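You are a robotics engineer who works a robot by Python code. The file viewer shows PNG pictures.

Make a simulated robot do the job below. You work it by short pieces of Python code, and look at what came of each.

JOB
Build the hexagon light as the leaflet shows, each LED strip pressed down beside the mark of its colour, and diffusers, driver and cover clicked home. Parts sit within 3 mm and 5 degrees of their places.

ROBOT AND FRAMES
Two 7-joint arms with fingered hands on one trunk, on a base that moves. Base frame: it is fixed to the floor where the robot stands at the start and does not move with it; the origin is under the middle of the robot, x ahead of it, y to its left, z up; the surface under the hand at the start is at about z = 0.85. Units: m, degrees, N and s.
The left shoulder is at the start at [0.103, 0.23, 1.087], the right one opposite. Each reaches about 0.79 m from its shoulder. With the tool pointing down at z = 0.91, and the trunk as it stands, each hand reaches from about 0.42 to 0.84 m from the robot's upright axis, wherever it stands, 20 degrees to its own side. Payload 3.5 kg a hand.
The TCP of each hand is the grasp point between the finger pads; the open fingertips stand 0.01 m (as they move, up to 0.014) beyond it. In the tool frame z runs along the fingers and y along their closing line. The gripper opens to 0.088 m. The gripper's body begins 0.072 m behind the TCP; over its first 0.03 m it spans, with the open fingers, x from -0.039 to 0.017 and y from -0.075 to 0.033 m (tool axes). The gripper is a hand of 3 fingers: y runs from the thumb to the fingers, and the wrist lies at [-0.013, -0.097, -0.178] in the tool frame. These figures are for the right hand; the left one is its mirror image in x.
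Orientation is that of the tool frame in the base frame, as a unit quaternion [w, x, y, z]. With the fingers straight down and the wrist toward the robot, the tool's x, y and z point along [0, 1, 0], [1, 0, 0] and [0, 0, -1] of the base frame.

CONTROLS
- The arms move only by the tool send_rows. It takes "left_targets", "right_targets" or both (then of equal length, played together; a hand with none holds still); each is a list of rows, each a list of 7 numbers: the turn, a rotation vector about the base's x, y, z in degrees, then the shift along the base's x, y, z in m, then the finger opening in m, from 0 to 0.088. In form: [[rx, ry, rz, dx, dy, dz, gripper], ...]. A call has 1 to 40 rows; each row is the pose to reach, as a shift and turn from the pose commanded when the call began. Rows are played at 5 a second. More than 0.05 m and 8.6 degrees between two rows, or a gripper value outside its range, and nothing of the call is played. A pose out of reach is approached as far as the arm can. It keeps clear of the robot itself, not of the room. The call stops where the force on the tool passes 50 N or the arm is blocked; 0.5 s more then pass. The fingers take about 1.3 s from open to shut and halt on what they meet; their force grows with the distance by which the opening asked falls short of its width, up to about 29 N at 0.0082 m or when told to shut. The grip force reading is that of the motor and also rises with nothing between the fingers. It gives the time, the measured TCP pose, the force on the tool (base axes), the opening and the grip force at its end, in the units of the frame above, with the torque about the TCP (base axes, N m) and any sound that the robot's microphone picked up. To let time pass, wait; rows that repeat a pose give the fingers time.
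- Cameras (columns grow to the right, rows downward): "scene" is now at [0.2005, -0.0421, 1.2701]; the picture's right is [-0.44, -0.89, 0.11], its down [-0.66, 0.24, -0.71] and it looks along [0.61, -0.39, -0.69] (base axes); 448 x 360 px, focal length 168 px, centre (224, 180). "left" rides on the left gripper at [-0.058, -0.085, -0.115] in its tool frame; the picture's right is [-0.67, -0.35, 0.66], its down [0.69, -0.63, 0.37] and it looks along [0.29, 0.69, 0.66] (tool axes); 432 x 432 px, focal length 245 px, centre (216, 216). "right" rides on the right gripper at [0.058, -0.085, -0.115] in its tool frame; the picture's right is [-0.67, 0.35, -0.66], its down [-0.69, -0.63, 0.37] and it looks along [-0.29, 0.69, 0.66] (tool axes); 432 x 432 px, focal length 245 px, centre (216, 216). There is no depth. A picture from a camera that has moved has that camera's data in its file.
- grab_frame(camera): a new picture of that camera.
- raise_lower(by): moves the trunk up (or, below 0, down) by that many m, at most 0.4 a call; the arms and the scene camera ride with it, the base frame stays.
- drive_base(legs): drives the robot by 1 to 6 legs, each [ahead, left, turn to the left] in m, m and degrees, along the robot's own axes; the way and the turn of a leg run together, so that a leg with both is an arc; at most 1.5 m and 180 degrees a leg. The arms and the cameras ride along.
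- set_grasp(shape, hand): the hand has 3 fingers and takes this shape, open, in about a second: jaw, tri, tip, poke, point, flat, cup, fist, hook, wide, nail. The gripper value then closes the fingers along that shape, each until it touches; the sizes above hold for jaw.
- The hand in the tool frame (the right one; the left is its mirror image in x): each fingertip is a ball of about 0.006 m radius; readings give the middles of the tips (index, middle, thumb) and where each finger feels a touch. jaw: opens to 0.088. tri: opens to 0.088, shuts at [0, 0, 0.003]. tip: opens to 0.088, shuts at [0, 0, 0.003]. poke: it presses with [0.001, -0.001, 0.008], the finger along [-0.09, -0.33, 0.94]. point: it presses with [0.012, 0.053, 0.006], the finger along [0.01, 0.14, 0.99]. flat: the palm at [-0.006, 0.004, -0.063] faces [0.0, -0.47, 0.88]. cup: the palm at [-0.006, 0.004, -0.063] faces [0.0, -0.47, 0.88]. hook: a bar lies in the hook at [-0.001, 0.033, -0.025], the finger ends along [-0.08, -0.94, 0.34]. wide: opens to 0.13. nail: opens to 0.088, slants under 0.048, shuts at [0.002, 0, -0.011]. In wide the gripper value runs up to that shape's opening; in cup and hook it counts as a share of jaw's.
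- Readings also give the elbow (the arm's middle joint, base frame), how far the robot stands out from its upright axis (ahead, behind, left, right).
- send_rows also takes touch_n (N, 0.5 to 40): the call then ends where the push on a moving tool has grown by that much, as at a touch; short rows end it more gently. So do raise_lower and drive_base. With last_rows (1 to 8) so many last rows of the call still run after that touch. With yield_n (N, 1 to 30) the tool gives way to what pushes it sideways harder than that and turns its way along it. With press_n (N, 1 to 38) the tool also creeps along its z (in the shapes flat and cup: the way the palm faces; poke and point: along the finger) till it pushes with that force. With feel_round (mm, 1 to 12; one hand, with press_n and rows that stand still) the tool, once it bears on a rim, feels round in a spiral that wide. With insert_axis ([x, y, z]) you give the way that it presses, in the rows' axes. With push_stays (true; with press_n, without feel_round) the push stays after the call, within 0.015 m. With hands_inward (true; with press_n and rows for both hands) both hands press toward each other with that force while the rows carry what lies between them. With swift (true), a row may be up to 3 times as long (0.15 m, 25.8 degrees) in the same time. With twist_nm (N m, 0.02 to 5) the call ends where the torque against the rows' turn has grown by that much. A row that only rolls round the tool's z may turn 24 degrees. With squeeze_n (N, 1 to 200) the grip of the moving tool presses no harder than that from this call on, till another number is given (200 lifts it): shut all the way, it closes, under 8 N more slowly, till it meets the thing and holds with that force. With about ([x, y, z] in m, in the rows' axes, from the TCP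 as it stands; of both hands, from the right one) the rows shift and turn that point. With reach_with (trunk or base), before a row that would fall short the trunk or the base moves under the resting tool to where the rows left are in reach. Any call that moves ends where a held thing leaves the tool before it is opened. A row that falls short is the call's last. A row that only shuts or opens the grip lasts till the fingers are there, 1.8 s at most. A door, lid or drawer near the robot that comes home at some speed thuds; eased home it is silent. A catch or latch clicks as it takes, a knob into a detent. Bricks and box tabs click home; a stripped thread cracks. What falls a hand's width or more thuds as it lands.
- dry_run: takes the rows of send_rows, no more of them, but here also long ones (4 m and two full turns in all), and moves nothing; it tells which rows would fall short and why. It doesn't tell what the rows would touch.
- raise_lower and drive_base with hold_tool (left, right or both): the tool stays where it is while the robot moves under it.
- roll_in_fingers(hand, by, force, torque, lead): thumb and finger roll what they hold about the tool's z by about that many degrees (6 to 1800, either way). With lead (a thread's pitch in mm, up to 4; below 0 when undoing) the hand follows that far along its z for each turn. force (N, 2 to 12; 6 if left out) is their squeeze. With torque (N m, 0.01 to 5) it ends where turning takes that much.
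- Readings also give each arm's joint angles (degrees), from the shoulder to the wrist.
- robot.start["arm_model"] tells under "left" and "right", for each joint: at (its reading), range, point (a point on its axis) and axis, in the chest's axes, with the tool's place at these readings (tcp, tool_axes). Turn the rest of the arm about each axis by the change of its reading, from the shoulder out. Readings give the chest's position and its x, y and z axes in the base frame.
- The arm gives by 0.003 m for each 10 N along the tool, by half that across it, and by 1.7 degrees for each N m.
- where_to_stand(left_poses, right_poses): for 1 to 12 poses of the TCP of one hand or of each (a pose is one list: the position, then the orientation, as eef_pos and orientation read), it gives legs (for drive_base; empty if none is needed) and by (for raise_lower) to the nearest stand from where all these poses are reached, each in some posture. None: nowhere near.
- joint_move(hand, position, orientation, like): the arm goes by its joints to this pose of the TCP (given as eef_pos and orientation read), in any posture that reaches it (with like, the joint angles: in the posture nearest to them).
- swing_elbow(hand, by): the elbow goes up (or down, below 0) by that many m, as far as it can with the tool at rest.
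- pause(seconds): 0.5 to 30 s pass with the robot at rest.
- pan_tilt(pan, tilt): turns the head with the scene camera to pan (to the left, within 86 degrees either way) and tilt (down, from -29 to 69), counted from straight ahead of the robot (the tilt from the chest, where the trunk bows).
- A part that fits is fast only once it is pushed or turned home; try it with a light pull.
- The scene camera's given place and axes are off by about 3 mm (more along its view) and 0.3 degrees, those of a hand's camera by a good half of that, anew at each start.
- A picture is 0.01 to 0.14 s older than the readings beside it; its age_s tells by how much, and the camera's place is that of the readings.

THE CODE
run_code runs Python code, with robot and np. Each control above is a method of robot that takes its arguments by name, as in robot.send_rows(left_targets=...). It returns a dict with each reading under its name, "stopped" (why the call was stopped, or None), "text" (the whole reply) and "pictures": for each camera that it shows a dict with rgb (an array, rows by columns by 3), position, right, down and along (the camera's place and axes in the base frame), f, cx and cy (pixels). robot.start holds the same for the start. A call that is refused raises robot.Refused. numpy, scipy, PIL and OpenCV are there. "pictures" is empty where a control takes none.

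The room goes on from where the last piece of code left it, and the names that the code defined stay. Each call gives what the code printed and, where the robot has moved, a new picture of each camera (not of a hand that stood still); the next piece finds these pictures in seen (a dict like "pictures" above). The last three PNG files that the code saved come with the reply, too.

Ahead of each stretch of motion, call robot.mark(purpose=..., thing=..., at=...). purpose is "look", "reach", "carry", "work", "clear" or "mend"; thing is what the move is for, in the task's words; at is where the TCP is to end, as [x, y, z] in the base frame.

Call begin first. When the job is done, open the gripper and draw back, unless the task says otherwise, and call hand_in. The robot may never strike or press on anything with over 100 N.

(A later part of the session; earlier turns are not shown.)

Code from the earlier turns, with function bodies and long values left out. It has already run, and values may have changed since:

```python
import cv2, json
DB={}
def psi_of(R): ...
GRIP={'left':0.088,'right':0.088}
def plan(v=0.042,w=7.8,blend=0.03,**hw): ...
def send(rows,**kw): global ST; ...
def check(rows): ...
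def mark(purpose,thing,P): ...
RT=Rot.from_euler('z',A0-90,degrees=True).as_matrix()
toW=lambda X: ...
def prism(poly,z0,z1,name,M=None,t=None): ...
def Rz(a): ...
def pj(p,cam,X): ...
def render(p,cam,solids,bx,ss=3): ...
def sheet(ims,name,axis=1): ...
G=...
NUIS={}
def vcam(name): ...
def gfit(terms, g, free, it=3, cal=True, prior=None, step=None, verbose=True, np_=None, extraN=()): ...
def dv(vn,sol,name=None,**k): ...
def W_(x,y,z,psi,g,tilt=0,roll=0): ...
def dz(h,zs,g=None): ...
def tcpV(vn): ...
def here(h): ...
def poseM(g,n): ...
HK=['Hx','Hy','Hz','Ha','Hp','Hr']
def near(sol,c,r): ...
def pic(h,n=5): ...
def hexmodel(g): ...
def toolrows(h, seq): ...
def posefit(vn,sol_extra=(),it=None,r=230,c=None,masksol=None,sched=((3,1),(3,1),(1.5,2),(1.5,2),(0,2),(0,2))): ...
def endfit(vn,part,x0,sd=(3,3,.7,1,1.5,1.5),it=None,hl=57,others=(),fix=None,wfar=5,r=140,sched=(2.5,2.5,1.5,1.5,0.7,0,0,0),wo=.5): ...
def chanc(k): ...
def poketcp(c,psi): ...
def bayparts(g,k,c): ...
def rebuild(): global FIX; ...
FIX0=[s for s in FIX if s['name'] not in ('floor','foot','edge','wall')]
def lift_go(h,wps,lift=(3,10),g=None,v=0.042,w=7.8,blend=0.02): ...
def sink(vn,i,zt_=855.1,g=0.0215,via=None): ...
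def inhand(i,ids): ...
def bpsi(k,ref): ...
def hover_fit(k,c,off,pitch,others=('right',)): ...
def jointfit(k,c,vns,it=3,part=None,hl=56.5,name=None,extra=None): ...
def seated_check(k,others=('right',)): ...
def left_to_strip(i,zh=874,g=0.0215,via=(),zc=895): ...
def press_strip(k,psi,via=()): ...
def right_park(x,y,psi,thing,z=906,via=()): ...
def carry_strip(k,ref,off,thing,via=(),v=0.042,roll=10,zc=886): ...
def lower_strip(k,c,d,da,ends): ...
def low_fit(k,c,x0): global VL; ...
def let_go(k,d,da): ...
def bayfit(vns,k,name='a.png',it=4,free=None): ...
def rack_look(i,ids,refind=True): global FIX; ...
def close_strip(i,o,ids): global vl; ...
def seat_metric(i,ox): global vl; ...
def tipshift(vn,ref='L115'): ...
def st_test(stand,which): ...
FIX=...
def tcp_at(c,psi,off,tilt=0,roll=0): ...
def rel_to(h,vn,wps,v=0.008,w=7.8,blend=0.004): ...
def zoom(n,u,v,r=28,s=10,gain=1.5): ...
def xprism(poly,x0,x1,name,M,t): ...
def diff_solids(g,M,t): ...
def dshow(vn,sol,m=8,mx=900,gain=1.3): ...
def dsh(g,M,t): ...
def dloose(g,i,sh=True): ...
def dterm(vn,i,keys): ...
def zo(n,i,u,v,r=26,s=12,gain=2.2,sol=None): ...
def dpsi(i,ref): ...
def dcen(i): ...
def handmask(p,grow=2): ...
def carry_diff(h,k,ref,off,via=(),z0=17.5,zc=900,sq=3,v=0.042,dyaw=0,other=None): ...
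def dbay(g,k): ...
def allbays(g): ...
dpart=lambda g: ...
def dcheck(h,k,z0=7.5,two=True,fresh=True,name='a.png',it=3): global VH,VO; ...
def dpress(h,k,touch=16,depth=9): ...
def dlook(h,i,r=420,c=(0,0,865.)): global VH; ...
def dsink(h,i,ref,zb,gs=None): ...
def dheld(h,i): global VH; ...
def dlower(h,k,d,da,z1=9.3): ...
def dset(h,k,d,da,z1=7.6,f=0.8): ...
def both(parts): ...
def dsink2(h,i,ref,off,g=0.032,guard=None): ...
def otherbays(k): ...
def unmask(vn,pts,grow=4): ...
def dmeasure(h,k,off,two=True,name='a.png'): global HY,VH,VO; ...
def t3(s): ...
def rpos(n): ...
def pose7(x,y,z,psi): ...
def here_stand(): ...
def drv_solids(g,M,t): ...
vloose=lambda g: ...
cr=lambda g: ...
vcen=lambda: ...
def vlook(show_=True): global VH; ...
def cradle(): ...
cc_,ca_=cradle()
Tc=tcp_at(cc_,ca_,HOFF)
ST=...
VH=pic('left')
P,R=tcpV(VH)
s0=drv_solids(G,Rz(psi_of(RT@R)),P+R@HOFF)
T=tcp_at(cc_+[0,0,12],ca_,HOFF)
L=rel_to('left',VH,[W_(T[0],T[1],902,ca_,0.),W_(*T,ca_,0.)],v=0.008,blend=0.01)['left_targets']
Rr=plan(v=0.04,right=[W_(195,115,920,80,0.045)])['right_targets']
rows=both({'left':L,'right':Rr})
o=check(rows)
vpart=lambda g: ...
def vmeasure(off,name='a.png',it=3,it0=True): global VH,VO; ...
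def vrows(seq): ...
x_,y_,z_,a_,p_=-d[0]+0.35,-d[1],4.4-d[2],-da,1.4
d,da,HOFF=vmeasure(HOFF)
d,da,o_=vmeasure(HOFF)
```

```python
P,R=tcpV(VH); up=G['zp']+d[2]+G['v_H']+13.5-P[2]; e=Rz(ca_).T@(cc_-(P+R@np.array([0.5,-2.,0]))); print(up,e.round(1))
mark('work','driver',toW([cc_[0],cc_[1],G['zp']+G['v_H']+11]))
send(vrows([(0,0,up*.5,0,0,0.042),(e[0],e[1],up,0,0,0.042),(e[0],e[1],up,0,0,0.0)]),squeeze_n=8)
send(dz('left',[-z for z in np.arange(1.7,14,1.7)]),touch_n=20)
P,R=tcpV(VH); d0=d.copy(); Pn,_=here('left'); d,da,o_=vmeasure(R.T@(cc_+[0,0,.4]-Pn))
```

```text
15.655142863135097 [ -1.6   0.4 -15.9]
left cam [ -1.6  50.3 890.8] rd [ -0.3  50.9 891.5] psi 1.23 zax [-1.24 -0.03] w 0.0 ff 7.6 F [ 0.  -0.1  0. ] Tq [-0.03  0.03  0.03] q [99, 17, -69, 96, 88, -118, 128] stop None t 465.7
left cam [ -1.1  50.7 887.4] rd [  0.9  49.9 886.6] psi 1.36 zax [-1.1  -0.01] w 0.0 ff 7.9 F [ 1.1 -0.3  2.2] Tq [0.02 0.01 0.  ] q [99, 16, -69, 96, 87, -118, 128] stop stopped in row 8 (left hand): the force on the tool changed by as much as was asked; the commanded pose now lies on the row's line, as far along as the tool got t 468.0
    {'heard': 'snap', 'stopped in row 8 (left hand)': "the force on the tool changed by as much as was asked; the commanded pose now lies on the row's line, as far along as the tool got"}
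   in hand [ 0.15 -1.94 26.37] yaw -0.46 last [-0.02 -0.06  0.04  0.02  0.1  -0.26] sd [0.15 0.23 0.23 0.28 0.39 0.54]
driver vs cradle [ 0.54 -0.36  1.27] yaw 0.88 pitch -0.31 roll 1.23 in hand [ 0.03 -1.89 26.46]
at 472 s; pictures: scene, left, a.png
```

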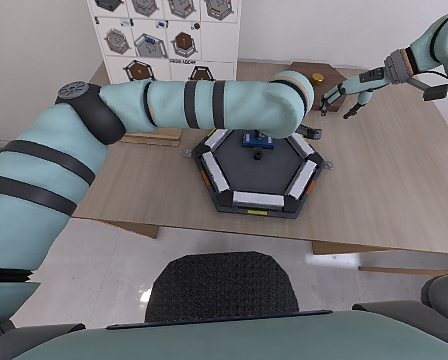

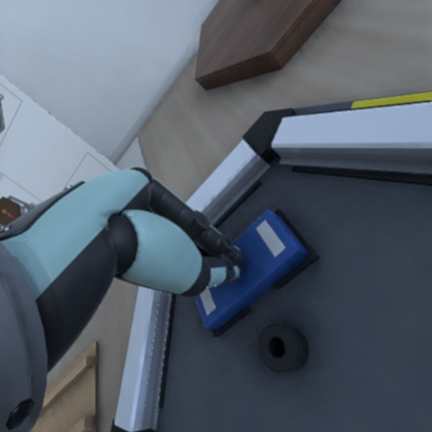

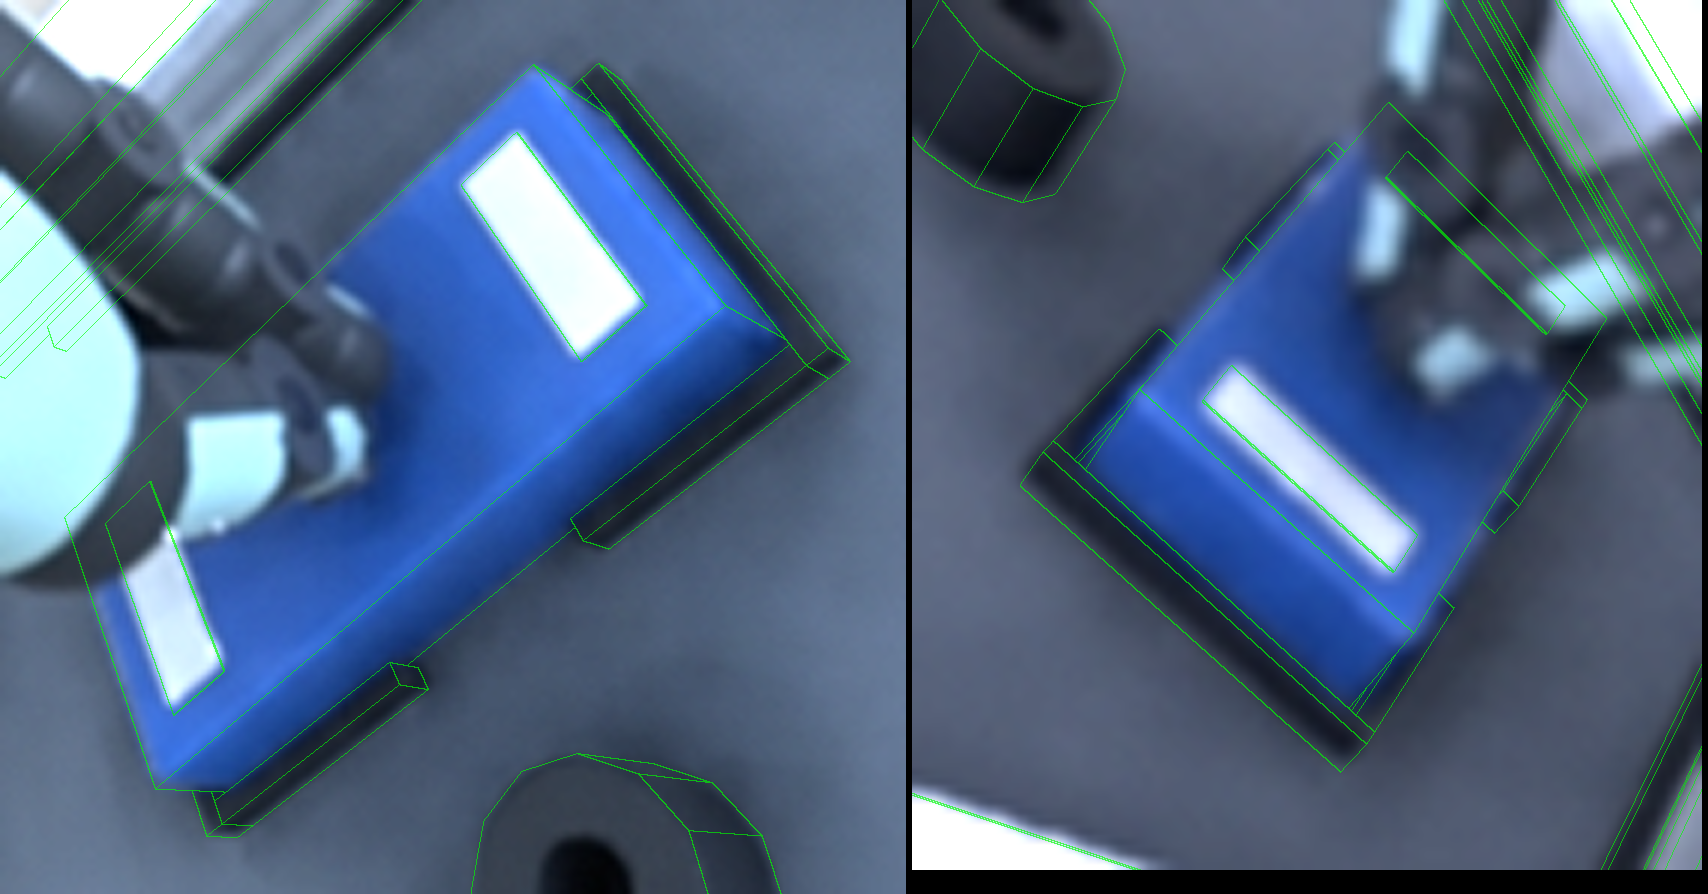

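```python
G.update(vx=G['Hx'],vy=G['Hy'],va=G['Ha']); FIX0=list(FIX0)+drv_solids(G,Rz(G['Ha']),np.array([G['Hx'],G['Hy'],G['zp']+1.0])); rebuild()
def cov_solids(g,M,t):
    Rr=g['w_A']/np.cos(np.pi/6); S_=[prism([(Rr*np.cos(a),Rr*np.sin(a)) for a in np.arange(6)*np.pi/3],0,g['w_H'],'cov',M,t)]
    S_.append(prism([(g['w_r']*np.cos(a),g['w_r']*np.sin(a)) for a in np.arange(20)*np.pi/10],g['w_H'],g['w_H']+g['w_k'],'knob',M,t)); return S_
G.update(w_A=100.,w_H=29.,w_r=16.,w_k=17.,wx=190.,wy=310.,wa=0.)
wloose=lambda g:cov_solids(g,Rz(g['wa']),np.array([g['wx'],g['wy'],g['zt']]))
print(VH,VO); vs=pic('scene')
WV=[VO,VH,'L195','R219','L245','R231']
sheet([sheet([dshow(v,wloose(G),m=15,mx=620,gain=1.8) for v in WV[:3]],None),sheet([dshow(v,wloose(G),m=15,mx=620,gain=1.8) for v in WV[3:]],None)],'a.png',axis=0)
```

```text
L257 R258
at 474 s; pictures: a.png
```

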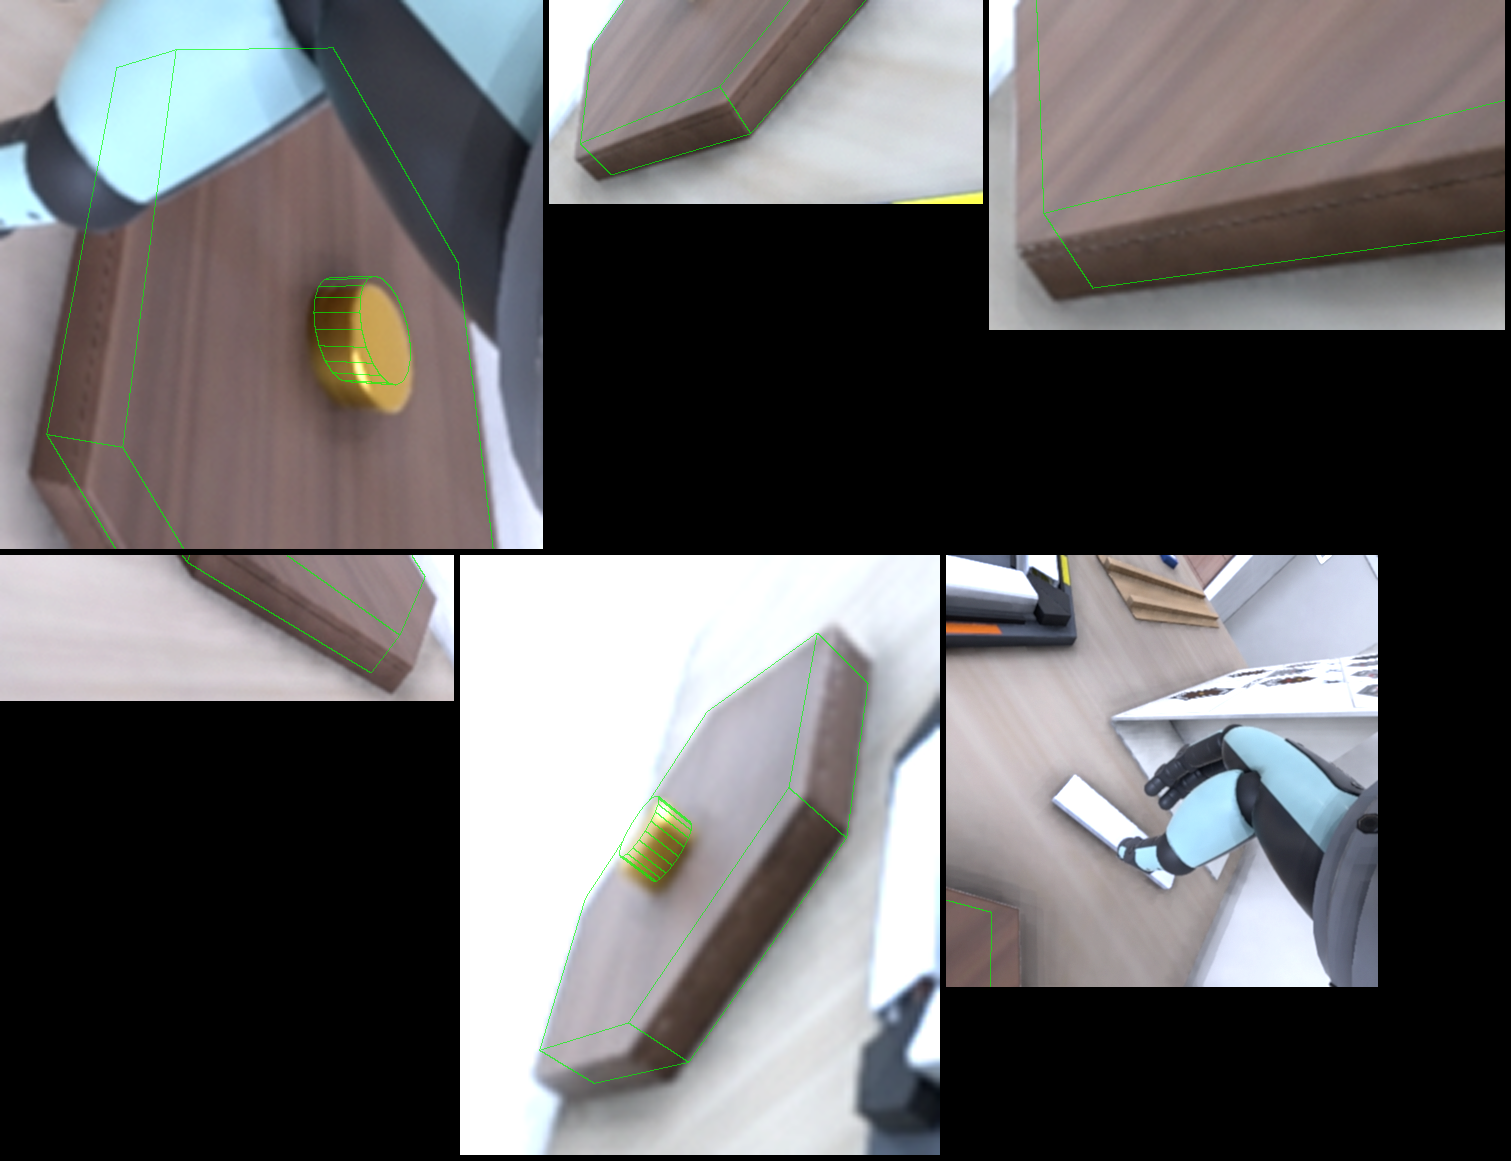

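```python
from scipy.optimize import least_squares
obs=[('R258',5,0,(212,408)),('R258',5,1,(229,412)),('L195',3,1,(270,81)),('L195',3,0,(282,100)),('R219',0,1,(220,55)),('R219',0,0,(208,68)),('R219',5,0,(108,10)),('R258',-1,2,(328,366)),('L257',3,0,(207,90)),('L257',4,0,(277,69)),('L257',3,1,(195,80))]
def res(x):
    cx,cy,a,A,H,k=x; r=[]
    for vn,i,lv,uv in obs:
        an=np.radians(a+60*i); Rr=A/np.cos(np.pi/6)*(i>=0); X=np.array([cx+Rr*np.cos(an),cy+Rr*np.sin(an),G['zt']+(0,H,H+k)[lv]]); r+=list(pj(DB[vn],vcam(vn),X[None])[0][0]-uv)
    return r
s=least_squares(res,[190,315,0,105,24,17]); print(s.x.round(1),np.round(s.fun,1))
G.update(zip(['wx','wy','wa','w_A','w_H','w_k'],s.x)); G['w_r']=18.
keys=['wx','wy','wa','w_A','w_H','w_k','w_r']; WV=['R258','L257','L195','R219','L245','L229','R231']
terms=[(vn,wloose,keys,dict(pad=4)) for vn in WV]
gfit(terms,G,keys,it=6,cal=False,np_=np.array([.8,.8,.5,.1,.1,.1]),step={'wa':.2})
sheet([sheet([dshow(v,wloose(G),m=15,mx=620,gain=1.8) for v in WV[:3]],None),sheet([dshow(v,wloose(G),m=15,mx=620,gain=1.8) for v in WV[3:6]],None)],'a.png',axis=0)
```

```text
[194.1 319.   -0.6 110.6  22.   17.2] [-0.1 -1.7  1.9 -1.4 -0.8  0.9 -0.4 -0.7 -1.2  1.7 -0.2  1.9  1.2  1.5  0.  -0.3 -0.4  0.1  3.8  0.7  0.2 -1.2]
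wx=193.71(0.20) wy=317.42(0.21) wa=0.05(0.05) w_A=111.07(0.12) w_H=22.78(0.05) w_k=17.72(0.11) w_r=19.33(0.09)
rms ['R258 2.1', 'L257 2.6', 'L195 1.9', 'R219 2.5', 'L245 5.5', 'L229 6.1', 'R231 1.1'] last step 0.10
at 474 s; pictures: a.png
```

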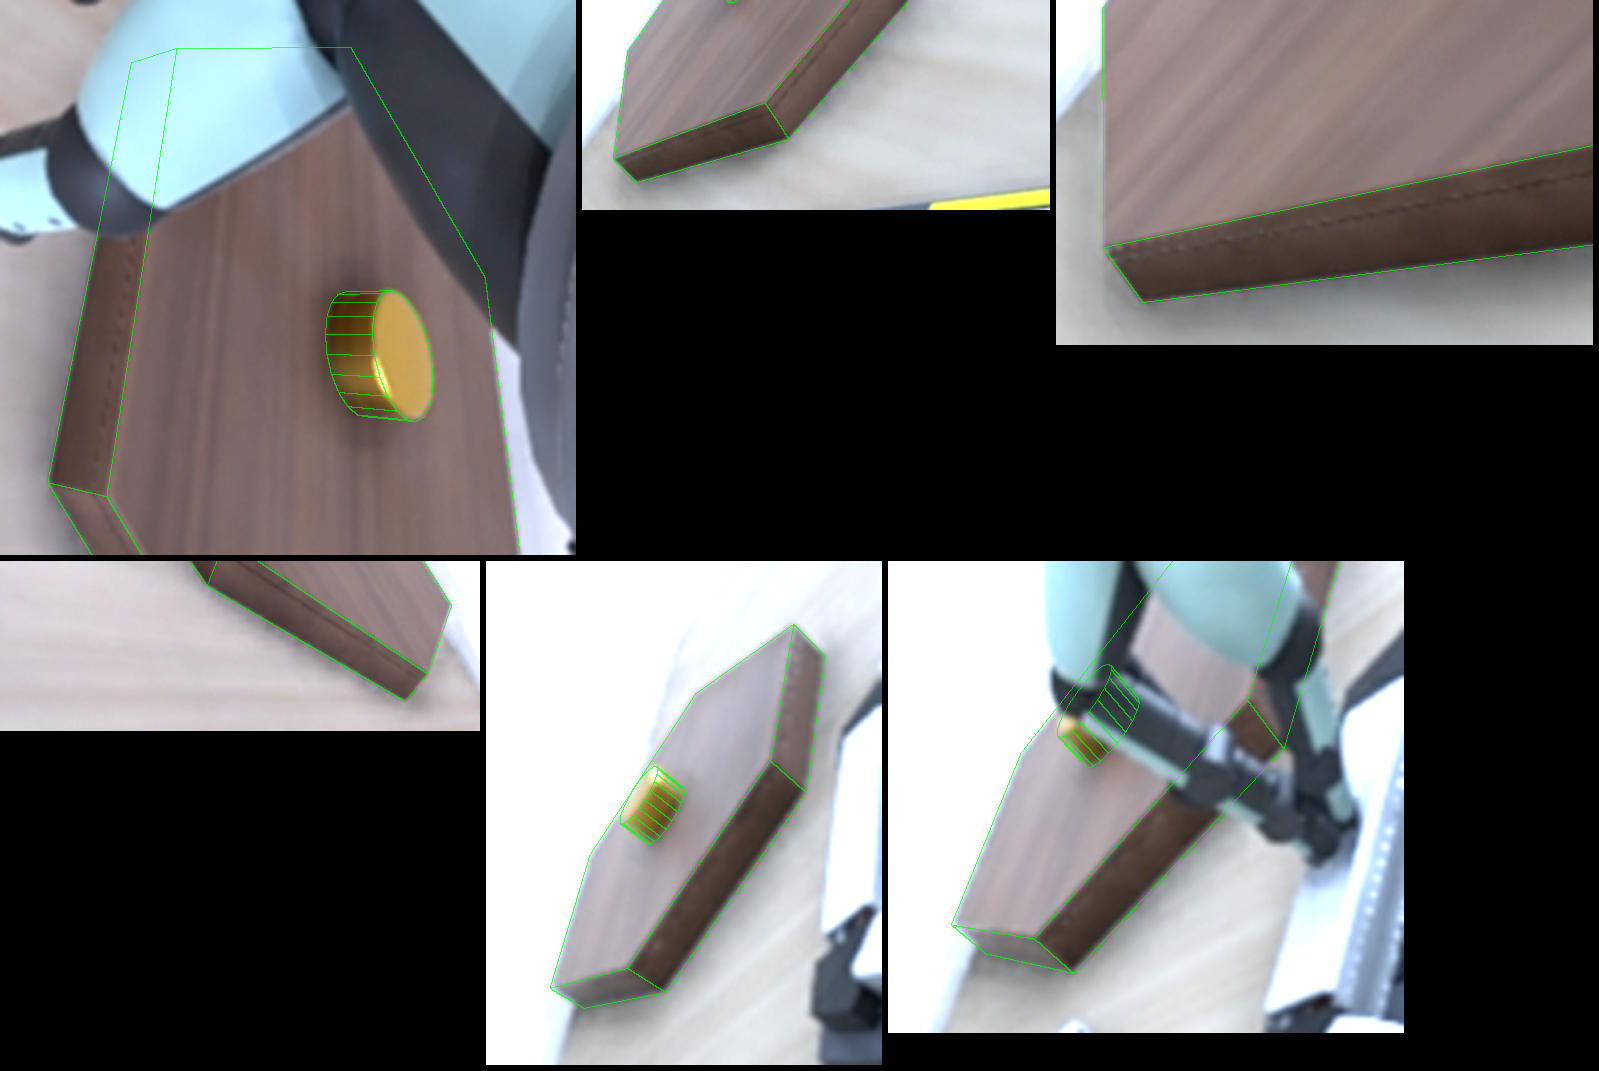

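```python
print('blocks',G['b0'],G['b1'])
wcen=lambda:np.array([G['wx'],G['wy'],G['zt']]); WOFF=np.array([-2.0,-1.0,G['w_H']+13.7]); PSI=30.; T=tcp_at(wcen(),PSI,WOFF); print(T)
Pl,al=here('left')
L=lift_go('left',[W_(Pl[0]-8,Pl[1]-1,912,al-3,0.01),W_(-240,0,918,-70,0.05)],lift=(6,14),v=0.042,w=8)['left_targets']
Rr=plan(v=0.03,w=6.5,blend=0.012,right=[W_(T[0],T[1]-12,920,PSI+2,0.055),W_(T[0],T[1],910,PSI,0.055)])['right_targets']
rows=both({'left':L,'right':Rr}); o=check(rows); print(len(L),len(Rr))
def wlook():
    global VH
    VH=pic('right'); keys=['wx','wy','wa']
    gfit([(VH,wloose,keys,dict(pad=5))],G,keys,it=5,cal=False,np_=np.array([.05,.05,.8,.08,.08,.08]),step={'wa':.2},verbose=0)
    P,R=tcpV(VH); o=R.T@(wcen()-P); print(VH,'tcp',P.round(1),'cover',[round(G[k],2) for k in keys],'in hand',o.round(2)); sheet([dv(VH,wloose(G),s=3,gain=1.6,bx=(0,0,432,432))],'a.png'); return o
if 'every row' in o['text']:
    mark('reach','cover',toW(T)); send(rows); wlook()
```

```text
blocks 113.04566291367485 147.33724277135343
[191.4776 317.2894 885.3739]
13 rows; every row is in reach
13 10
left cam [-238.     1.9  918.9] rd [-238.2    1.   917.3] psi -69.98 zax [0.06 0.16] w 0.0495 ff 0.1 F [ 1.   0.2 -0.6] Tq [-0.01 -0.01  0.03] q [65, 60, -33, 116, 120, -90, 11] stop None t 480.3
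right cam [191.9 316.7 911.5] rd [190.6 318.3 911.2] psi 29.93 zax [-0.01 -0.16] w 0.0537 ff 0.0 F [ 0.9  0.9 -0.6] Tq [0.01 0.   0.01] q [81, 56, -40, 50, 102, -78, 7] stop None t 480.3
R260 tcp [191.6 317.1 910.8] cover [np.float64(194.47), np.float64(316.51), np.float64(-0.02)] in hand [-2.44 -1.77 61.92]
at 480 s; pictures: scene, right, left, a.png
```

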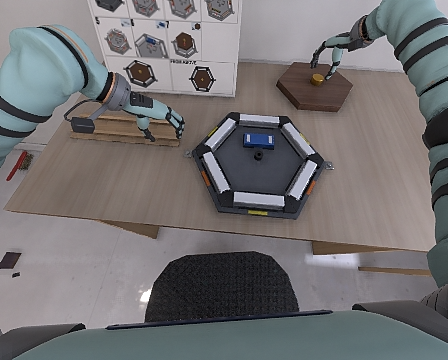

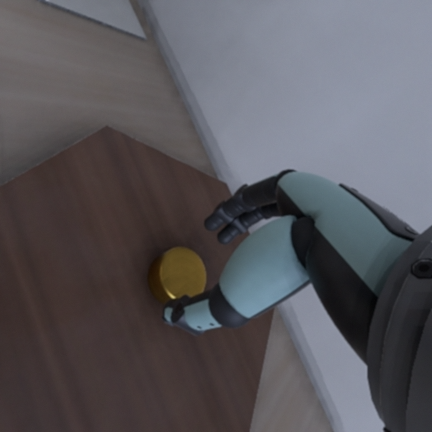

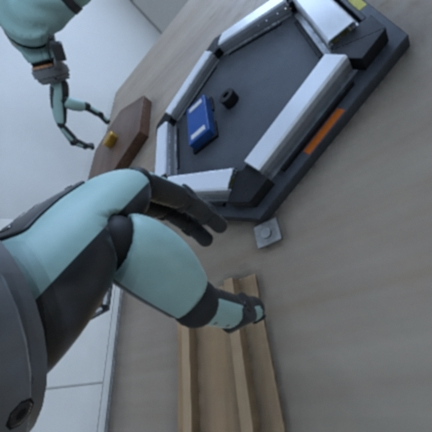

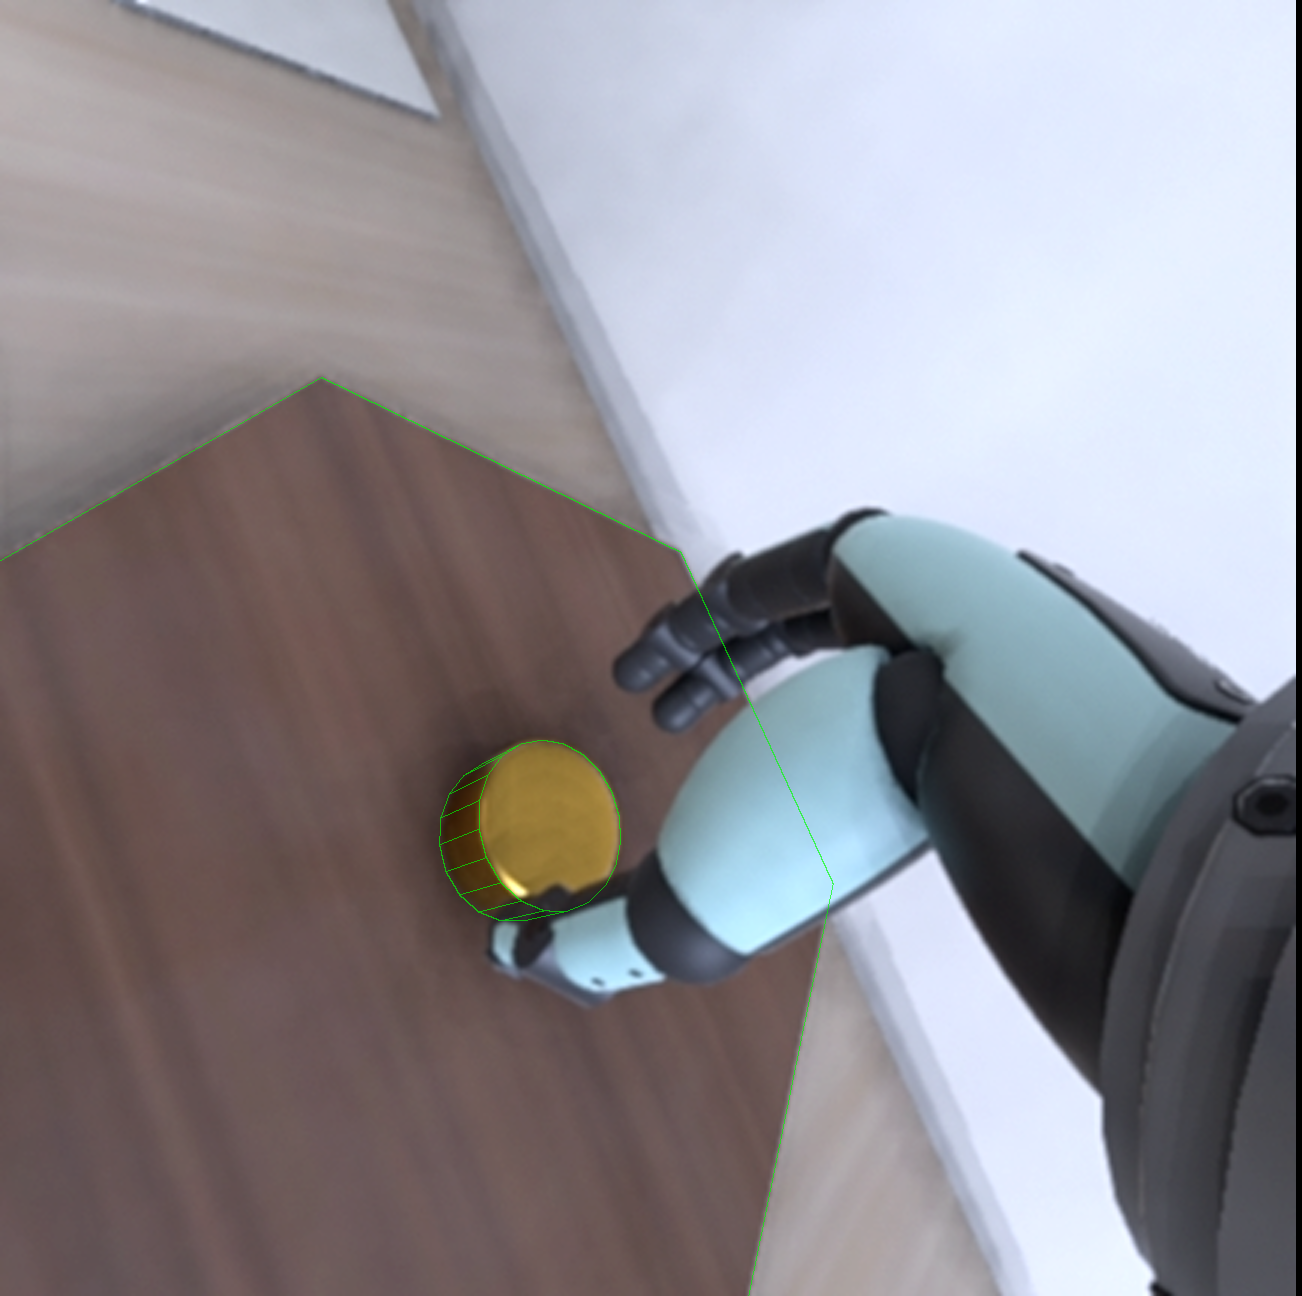

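```python
vl=pic('left'); F0=list(FIX0); FIX0=[s for s in FIX0 if s['name'] not in ('drv','label')]; rebuild()
G.update(Hx=G['vx'],Hy=G['vy'],Hz=G['zp']+1.0,Ha=G['va'],Hp=0.,Hr=0.); posefit(vl,vpart(G),c=np.array([0,0,865.]),r=300)
B=near(hexmodel(G)+FIX,cc_,150); terms=[]
for vn in (vl,'R258','L257'):
    terms.append((vn,lambda g:B+vpart(g),list(HK),dict(focus=vpart,pad=4)))
    lab,_=render(DB[vn],vcam(vn),vpart(G),(0,0,432,432),1); mk=cv2.dilate((lab>0).astype(np.uint8),np.ones((7,7),np.uint8))>0
    terms.append((vn,lambda g:near(hexmodel(g)+FIX,cc_,230),[],dict(pad=4,mask=mk)))
gfit(terms,G,list(HK),it=3,cal=False,np_=np.array([1.,1,1,.08,.08,.08]),step={'Ha':.4,'Hp':.5,'Hr':1.}); print('above plate',G['Hz']-G['zp'])
sheet([dv(vl,[],s=10,gain=2.2,bx=(170,80,250,165)),dv(vl,B+vpart(G),s=10,gain=2.2,bx=(170,80,250,165))],'a.png')
FIX0=F0; rebuild()
```

```text
Hx=-0.27(0.06) Hy=48.26(0.09) Hz=862.06(0.07) Ha=0.62(0.11) Hp=-0.10(0.12) Hr=1.13(0.22)
rms ['L261 4.7', 'L261 4.6', 'R258 4.9', 'R258 2.3', 'L257 3.3', 'L257 1.9'] last step 0.19
above plate 1.2236074732760471
at 480 s; pictures: a.png
```

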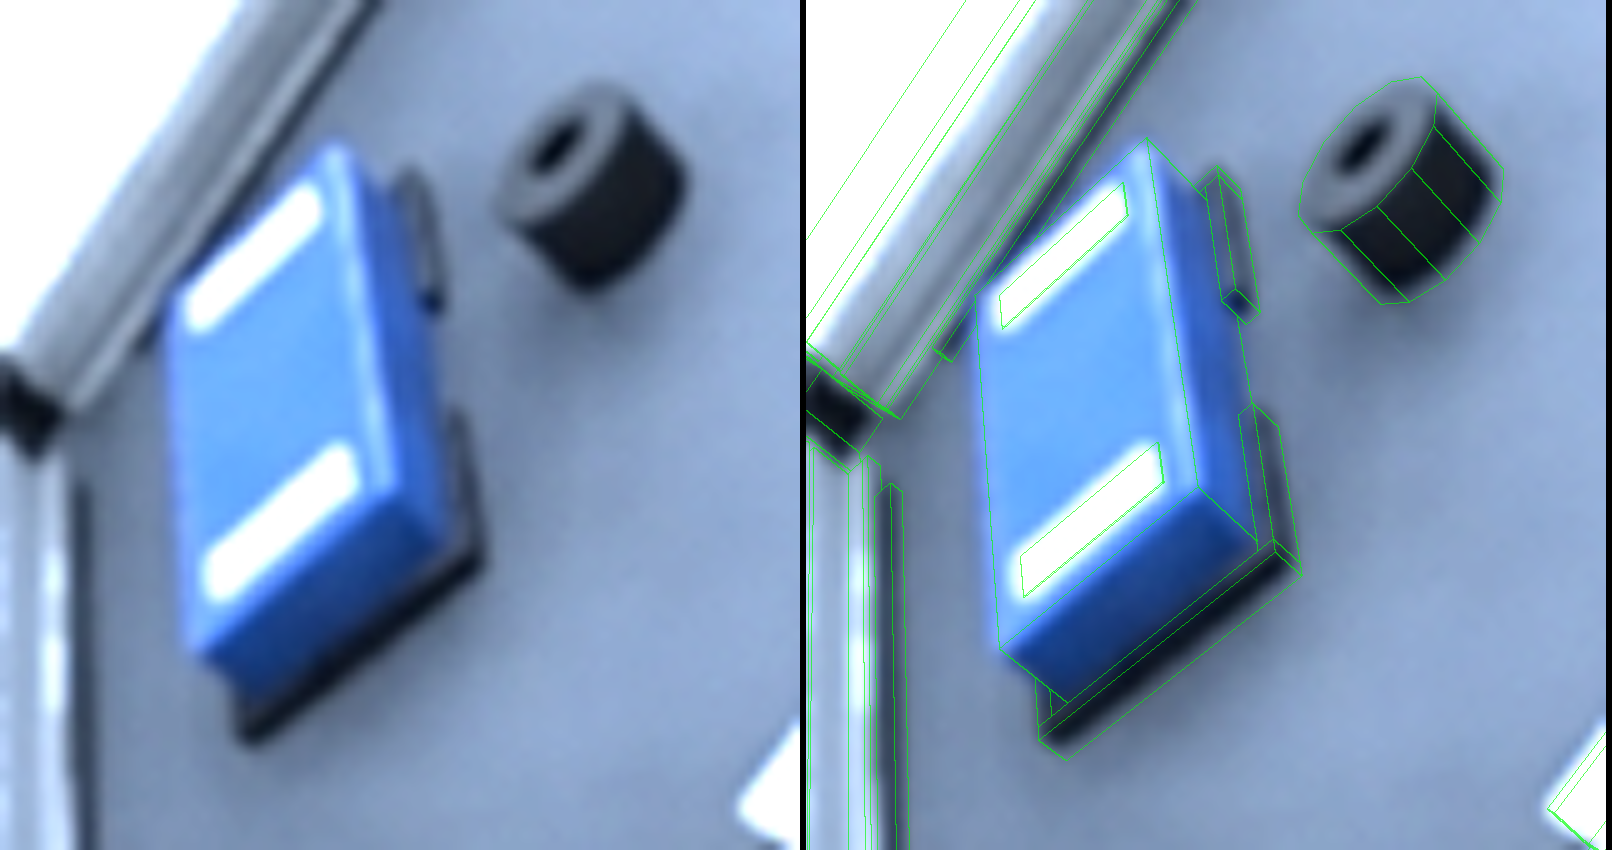

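```python
T=tcp_at(wcen(),PSI,(-2.0,-1.2,36.3)); g=0.05; r=np.array(rel_to('right',VH,[W_(*T,PSI,g)],v=0.05)['right_targets'][-1])
rows={'right_targets':[[float(v) for v in np.r_[r[:5]*a,r[5]*b,g]] for a,b in [(.7,.2),(1,.48),(1,.75),(1,.93),(1,1)]]}; o=check(rows)
if 'every row' in o['text']: mark('reach','cover',toW(T)); send(rows); o_=wlook()
```

```text
5 rows; every row is in reach
right cam [192.1 317.1 884.2] rd [193.4 318.9 884.1] psi 29.97 zax [0.33 0.21] w 0.049 ff 0.2 F [ 0.   0.2 -0.3] Tq [0.01 0.02 0.01] q [78, 55, -40, 51, 100, -74, 5] stop None t 481.6
R262 tcp [192.  316.9 883.9] cover [np.float64(193.33), np.float64(316.59), np.float64(-0.07)] in hand [-0.86 -0.95 34.98]
at 482 s; pictures: scene, right, a.png
```

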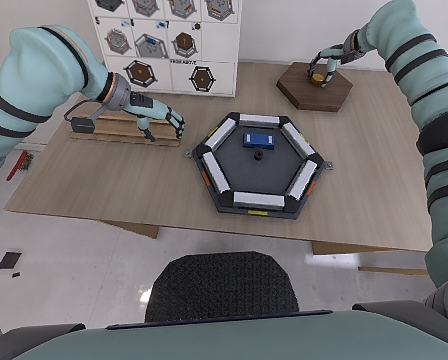

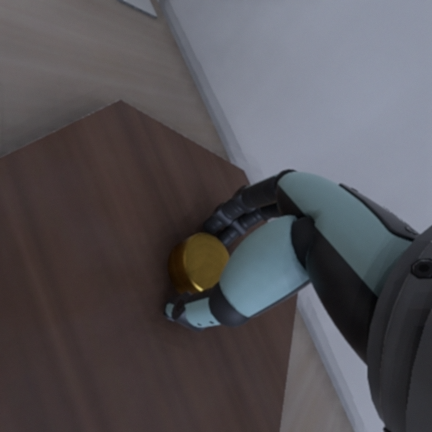

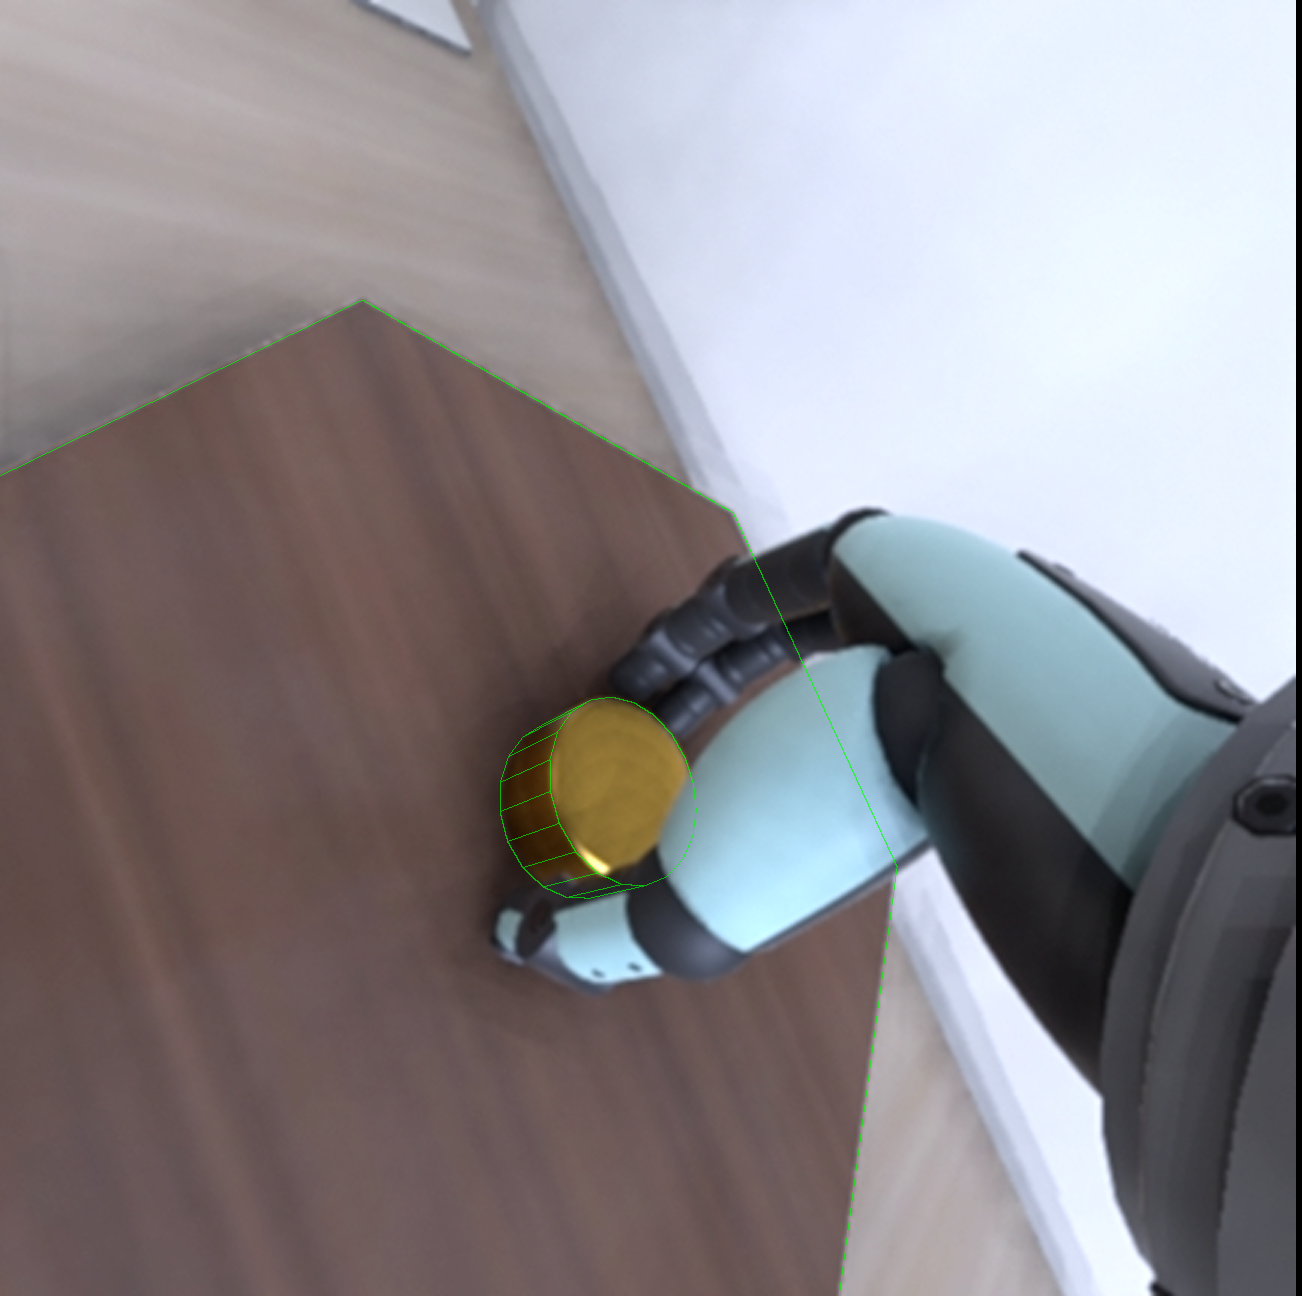

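```python
P,a=here('right')
mark('reach','cover',toW(P+[0,0,0.6]))
send(toolrows('right',[(0.8,0,0.6,0.044),(0.8,0,0.6,0.0)]),squeeze_n=22)
print(ST['text'][-1500:])
o=wlook()
```

```text
right cam [190.9 316.8 884.8] rd [189.7 316.9 884. ] psi 29.86 zax [0.32 0.16] w 0.0308 ff 22.1 F [-0.1 -1.2 -0.1] Tq [-0.02  0.01  0.02] q [78, 55, -40, 52, 100, -74, 6] stop None t 483.1
    {'right_touch': [[0.0039, 0.0149, 0.0032], [-0.0081, 0.0162, 0.0027], [-0.0002, -0.0201, 0.0034]]}
time_s: 483.1
left_eef_pos: [0.5575, -0.0159, 0.9174]
left_orientation: [0.001, 0.999, -0.035, 0.001]
left_wrist_force: [-0.6, 0.6, 0.8]
left_torque: [0.05, -0.04, -0.01]
left_width: 0.0495
left_finger_force: 0.0
left_shape: jaw
left_fingertips: [[-0.0052, 0.0307, 0.0044], [0.0101, 0.0304, 0.0036], [0.0009, -0.0319, 0.0027]]
left_joint angles: [65.0, 60.1, -32.7, 116.0, 119.6, -89.8, 11.3]
left_elbow: [0.49, 0.339, 0.9989]
right_eef_pos: [0.6723, -0.5352, 0.884]
right_orientation: [0.003, 0.67, 0.743, -0.002]
right_wrist_force: [-1.0, 0.6, -0.1]
right_torque: [0.02, 0.01, 0.02]
right_width: 0.0308
right_finger_force: 22.1
right_shape: jaw
right_fingertips: [[0.0055, 0.0192, 0.0028], [-0.0091, 0.0205, 0.0038], [-0.0002, -0.0237, 0.0029]]
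right_touch: [[0.0039, 0.0149, 0.0032], [-0.0081, 0.0162, 0.0027], [-0.0002, -0.0201, 0.0034]]
right_joint angles: [77.8, 55.3, -40.4, 51.9, 99.6, -74.2, 5.8]
right_elbow: [0.296, -0.4896, 1.0268]
right joints allow a turn about the tool's z of: [100.0, -20.0]
trunk travel left (down, up): [-0.15, 0.305]
robot x, y, heading: [0.0701, -0.0027, -15.7]
stands out: [0.779, 0.253, 0.518, 0.481]
chest position: [0.1153, -0.0174, 1.0659]
chest axes: [[0.9326, -0.2641, -0.246], [0.2725, 0.9621, 0.0003], [0.2366, -0.0673, 0.9693]]
head pan, tilt: [-3.0, 50.0]
R263 tcp [190.5 317.  884.3] cover [np.float64(192.77), np.float64(316.98), np.float64(-0.09)] in hand [-1.86 -1.23 35.44]
at 483 s; pictures: scene, right, a.png
```

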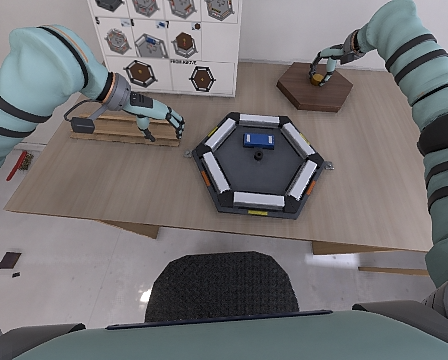

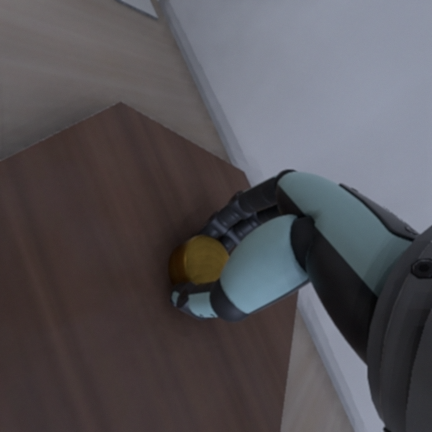

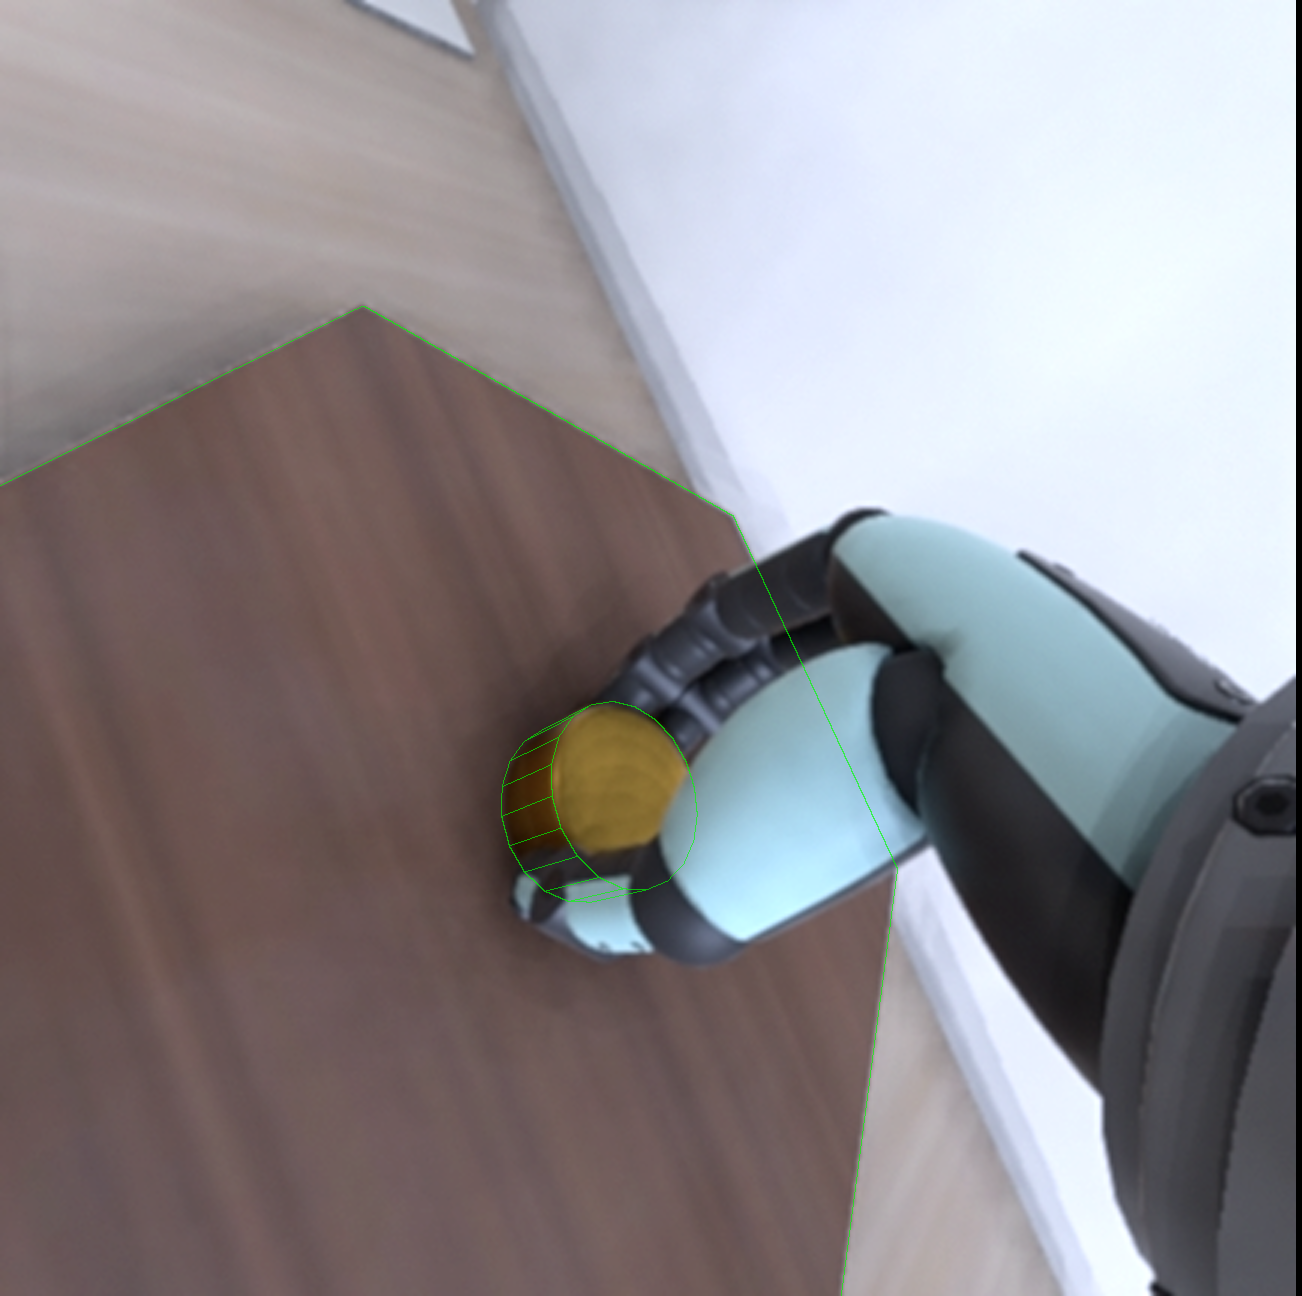

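```python
WO=o.copy(); P,a=here('right')
print('highest fixed',max(s['V'][:,2].max() for s in near(hexmodel(G)+FIX,np.array([0,0,865.]),220)))
psi_t=a+(G['ha']-G['wa'])
Tg=tcp_at([G['hx'],G['hy'],896.],psi_t,WO); print(Tg,psi_t)
d=(Tg-P); u=d[:2]/np.linalg.norm(d[:2])
wps=[W_(P[0]+u[0]*20,P[1]+u[1]*20,P[2]+45,a,0.0),W_(P[0]+u[0]*70,P[1]+u[1]*70,P[2]+60,a,0.0),W_(Tg[0]-u[0]*40,Tg[1]-u[1]*40,Tg[2]+10,psi_t,0.0),W_(*Tg,psi_t,0.0)]
rows=lift_go('right',wps,lift=(3,9,18),g=0.0,v=0.028,blend=0.02)
print(len(rows['right_targets'])); print(np.round(np.array(rows['right_targets'])[:,3:6]*1000,1).tolist())
print(robot.dry_run(**rows)['text'][:600])
```

```text
highest fixed 881.479387984269
[ -3.154   -0.9957 931.4423] 29.744516386970478
19
[[0.0, 0.0, 3.0], [0.0, 0.0, 9.0], [0.0, 0.0, 18.0], [-4.5, 6.5, 28.7], [-15.6, 22.7, 46.1], [-29.9, 43.3, 54.8], [-44.7, 64.8, 59.4], [-59.7, 86.6, 59.6], [-74.8, 108.5, 59.2], [-89.9, 130.3, 58.9], [-105.0, 152.2, 58.5], [-120.0, 174.0, 58.2], [-135.1, 195.9, 57.9], [-150.2, 217.8, 57.5], [-165.2, 239.6, 57.2], [-180.3, 261.5, 56.8], [-195.3, 283.1, 53.6], [-206.2, 299.1, 48.9], [-211.4, 306.5, 46.7]]
every row is in reach
right fingertips at the last pose, as now bent (base frame): [[0.479, -0.223, 0.928], [0.481, -0.237, 0.928], [0.437, -0.233, 0.929]]
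at 483 s; pictures: scene
```

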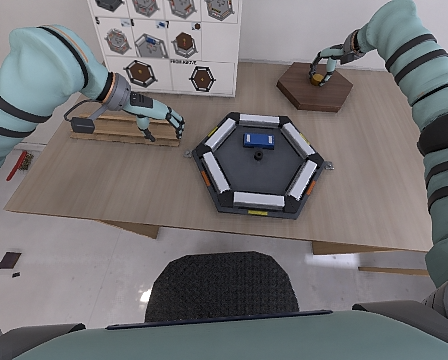

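```python
mark('carry','cover',toW(Tg-[0,0,32]))
send(rows)
wpart=lambda g:cov_solids(g,*poseM(g,'H'))
VH=pic('right'); VO=pic('left'); VS=pic('scene')
P,R=tcpV(VH); ps=psi_of(RT@R); c=P+R@WO
G.update(zip(HK,[*c,ps-(a-G['wa']),0,0])); print([round(G[k],2) for k in HK])
B=near(hexmodel(G)+FIX,np.array([0,0,865.]),230)
sheet([dv(VH,B+wpart(G),s=2,gain=1.6,bx=(0,0,432,432)),dv(VO,B+wpart(G),s=2,gain=1.6,bx=(0,0,432,432))],'a.png')
```

```text
right cam [ -2.8  -2.3 930.9] rd [ -2.5  -1.3 931.5] psi 29.95 zax [-0.26  0.24] w 0.0269 ff 22.2 F [ 0.3  0.1 -2.8] Tq [-0.01  0.04 -0.02] q [85, 68, -55, 140, 93, -99, 101] stop None t 487.4
    {'right_touch': [[0.003, 0.0156, 0.0029], [-0.0086, 0.0176, 0.0026], [-0.0026, -0.0193, 0.0019]]}
[np.float64(-0.78), np.float64(-2.31), np.float64(895.47), np.float64(0.01), 0, 0]
at 487 s; pictures: scene, right, a.png
```

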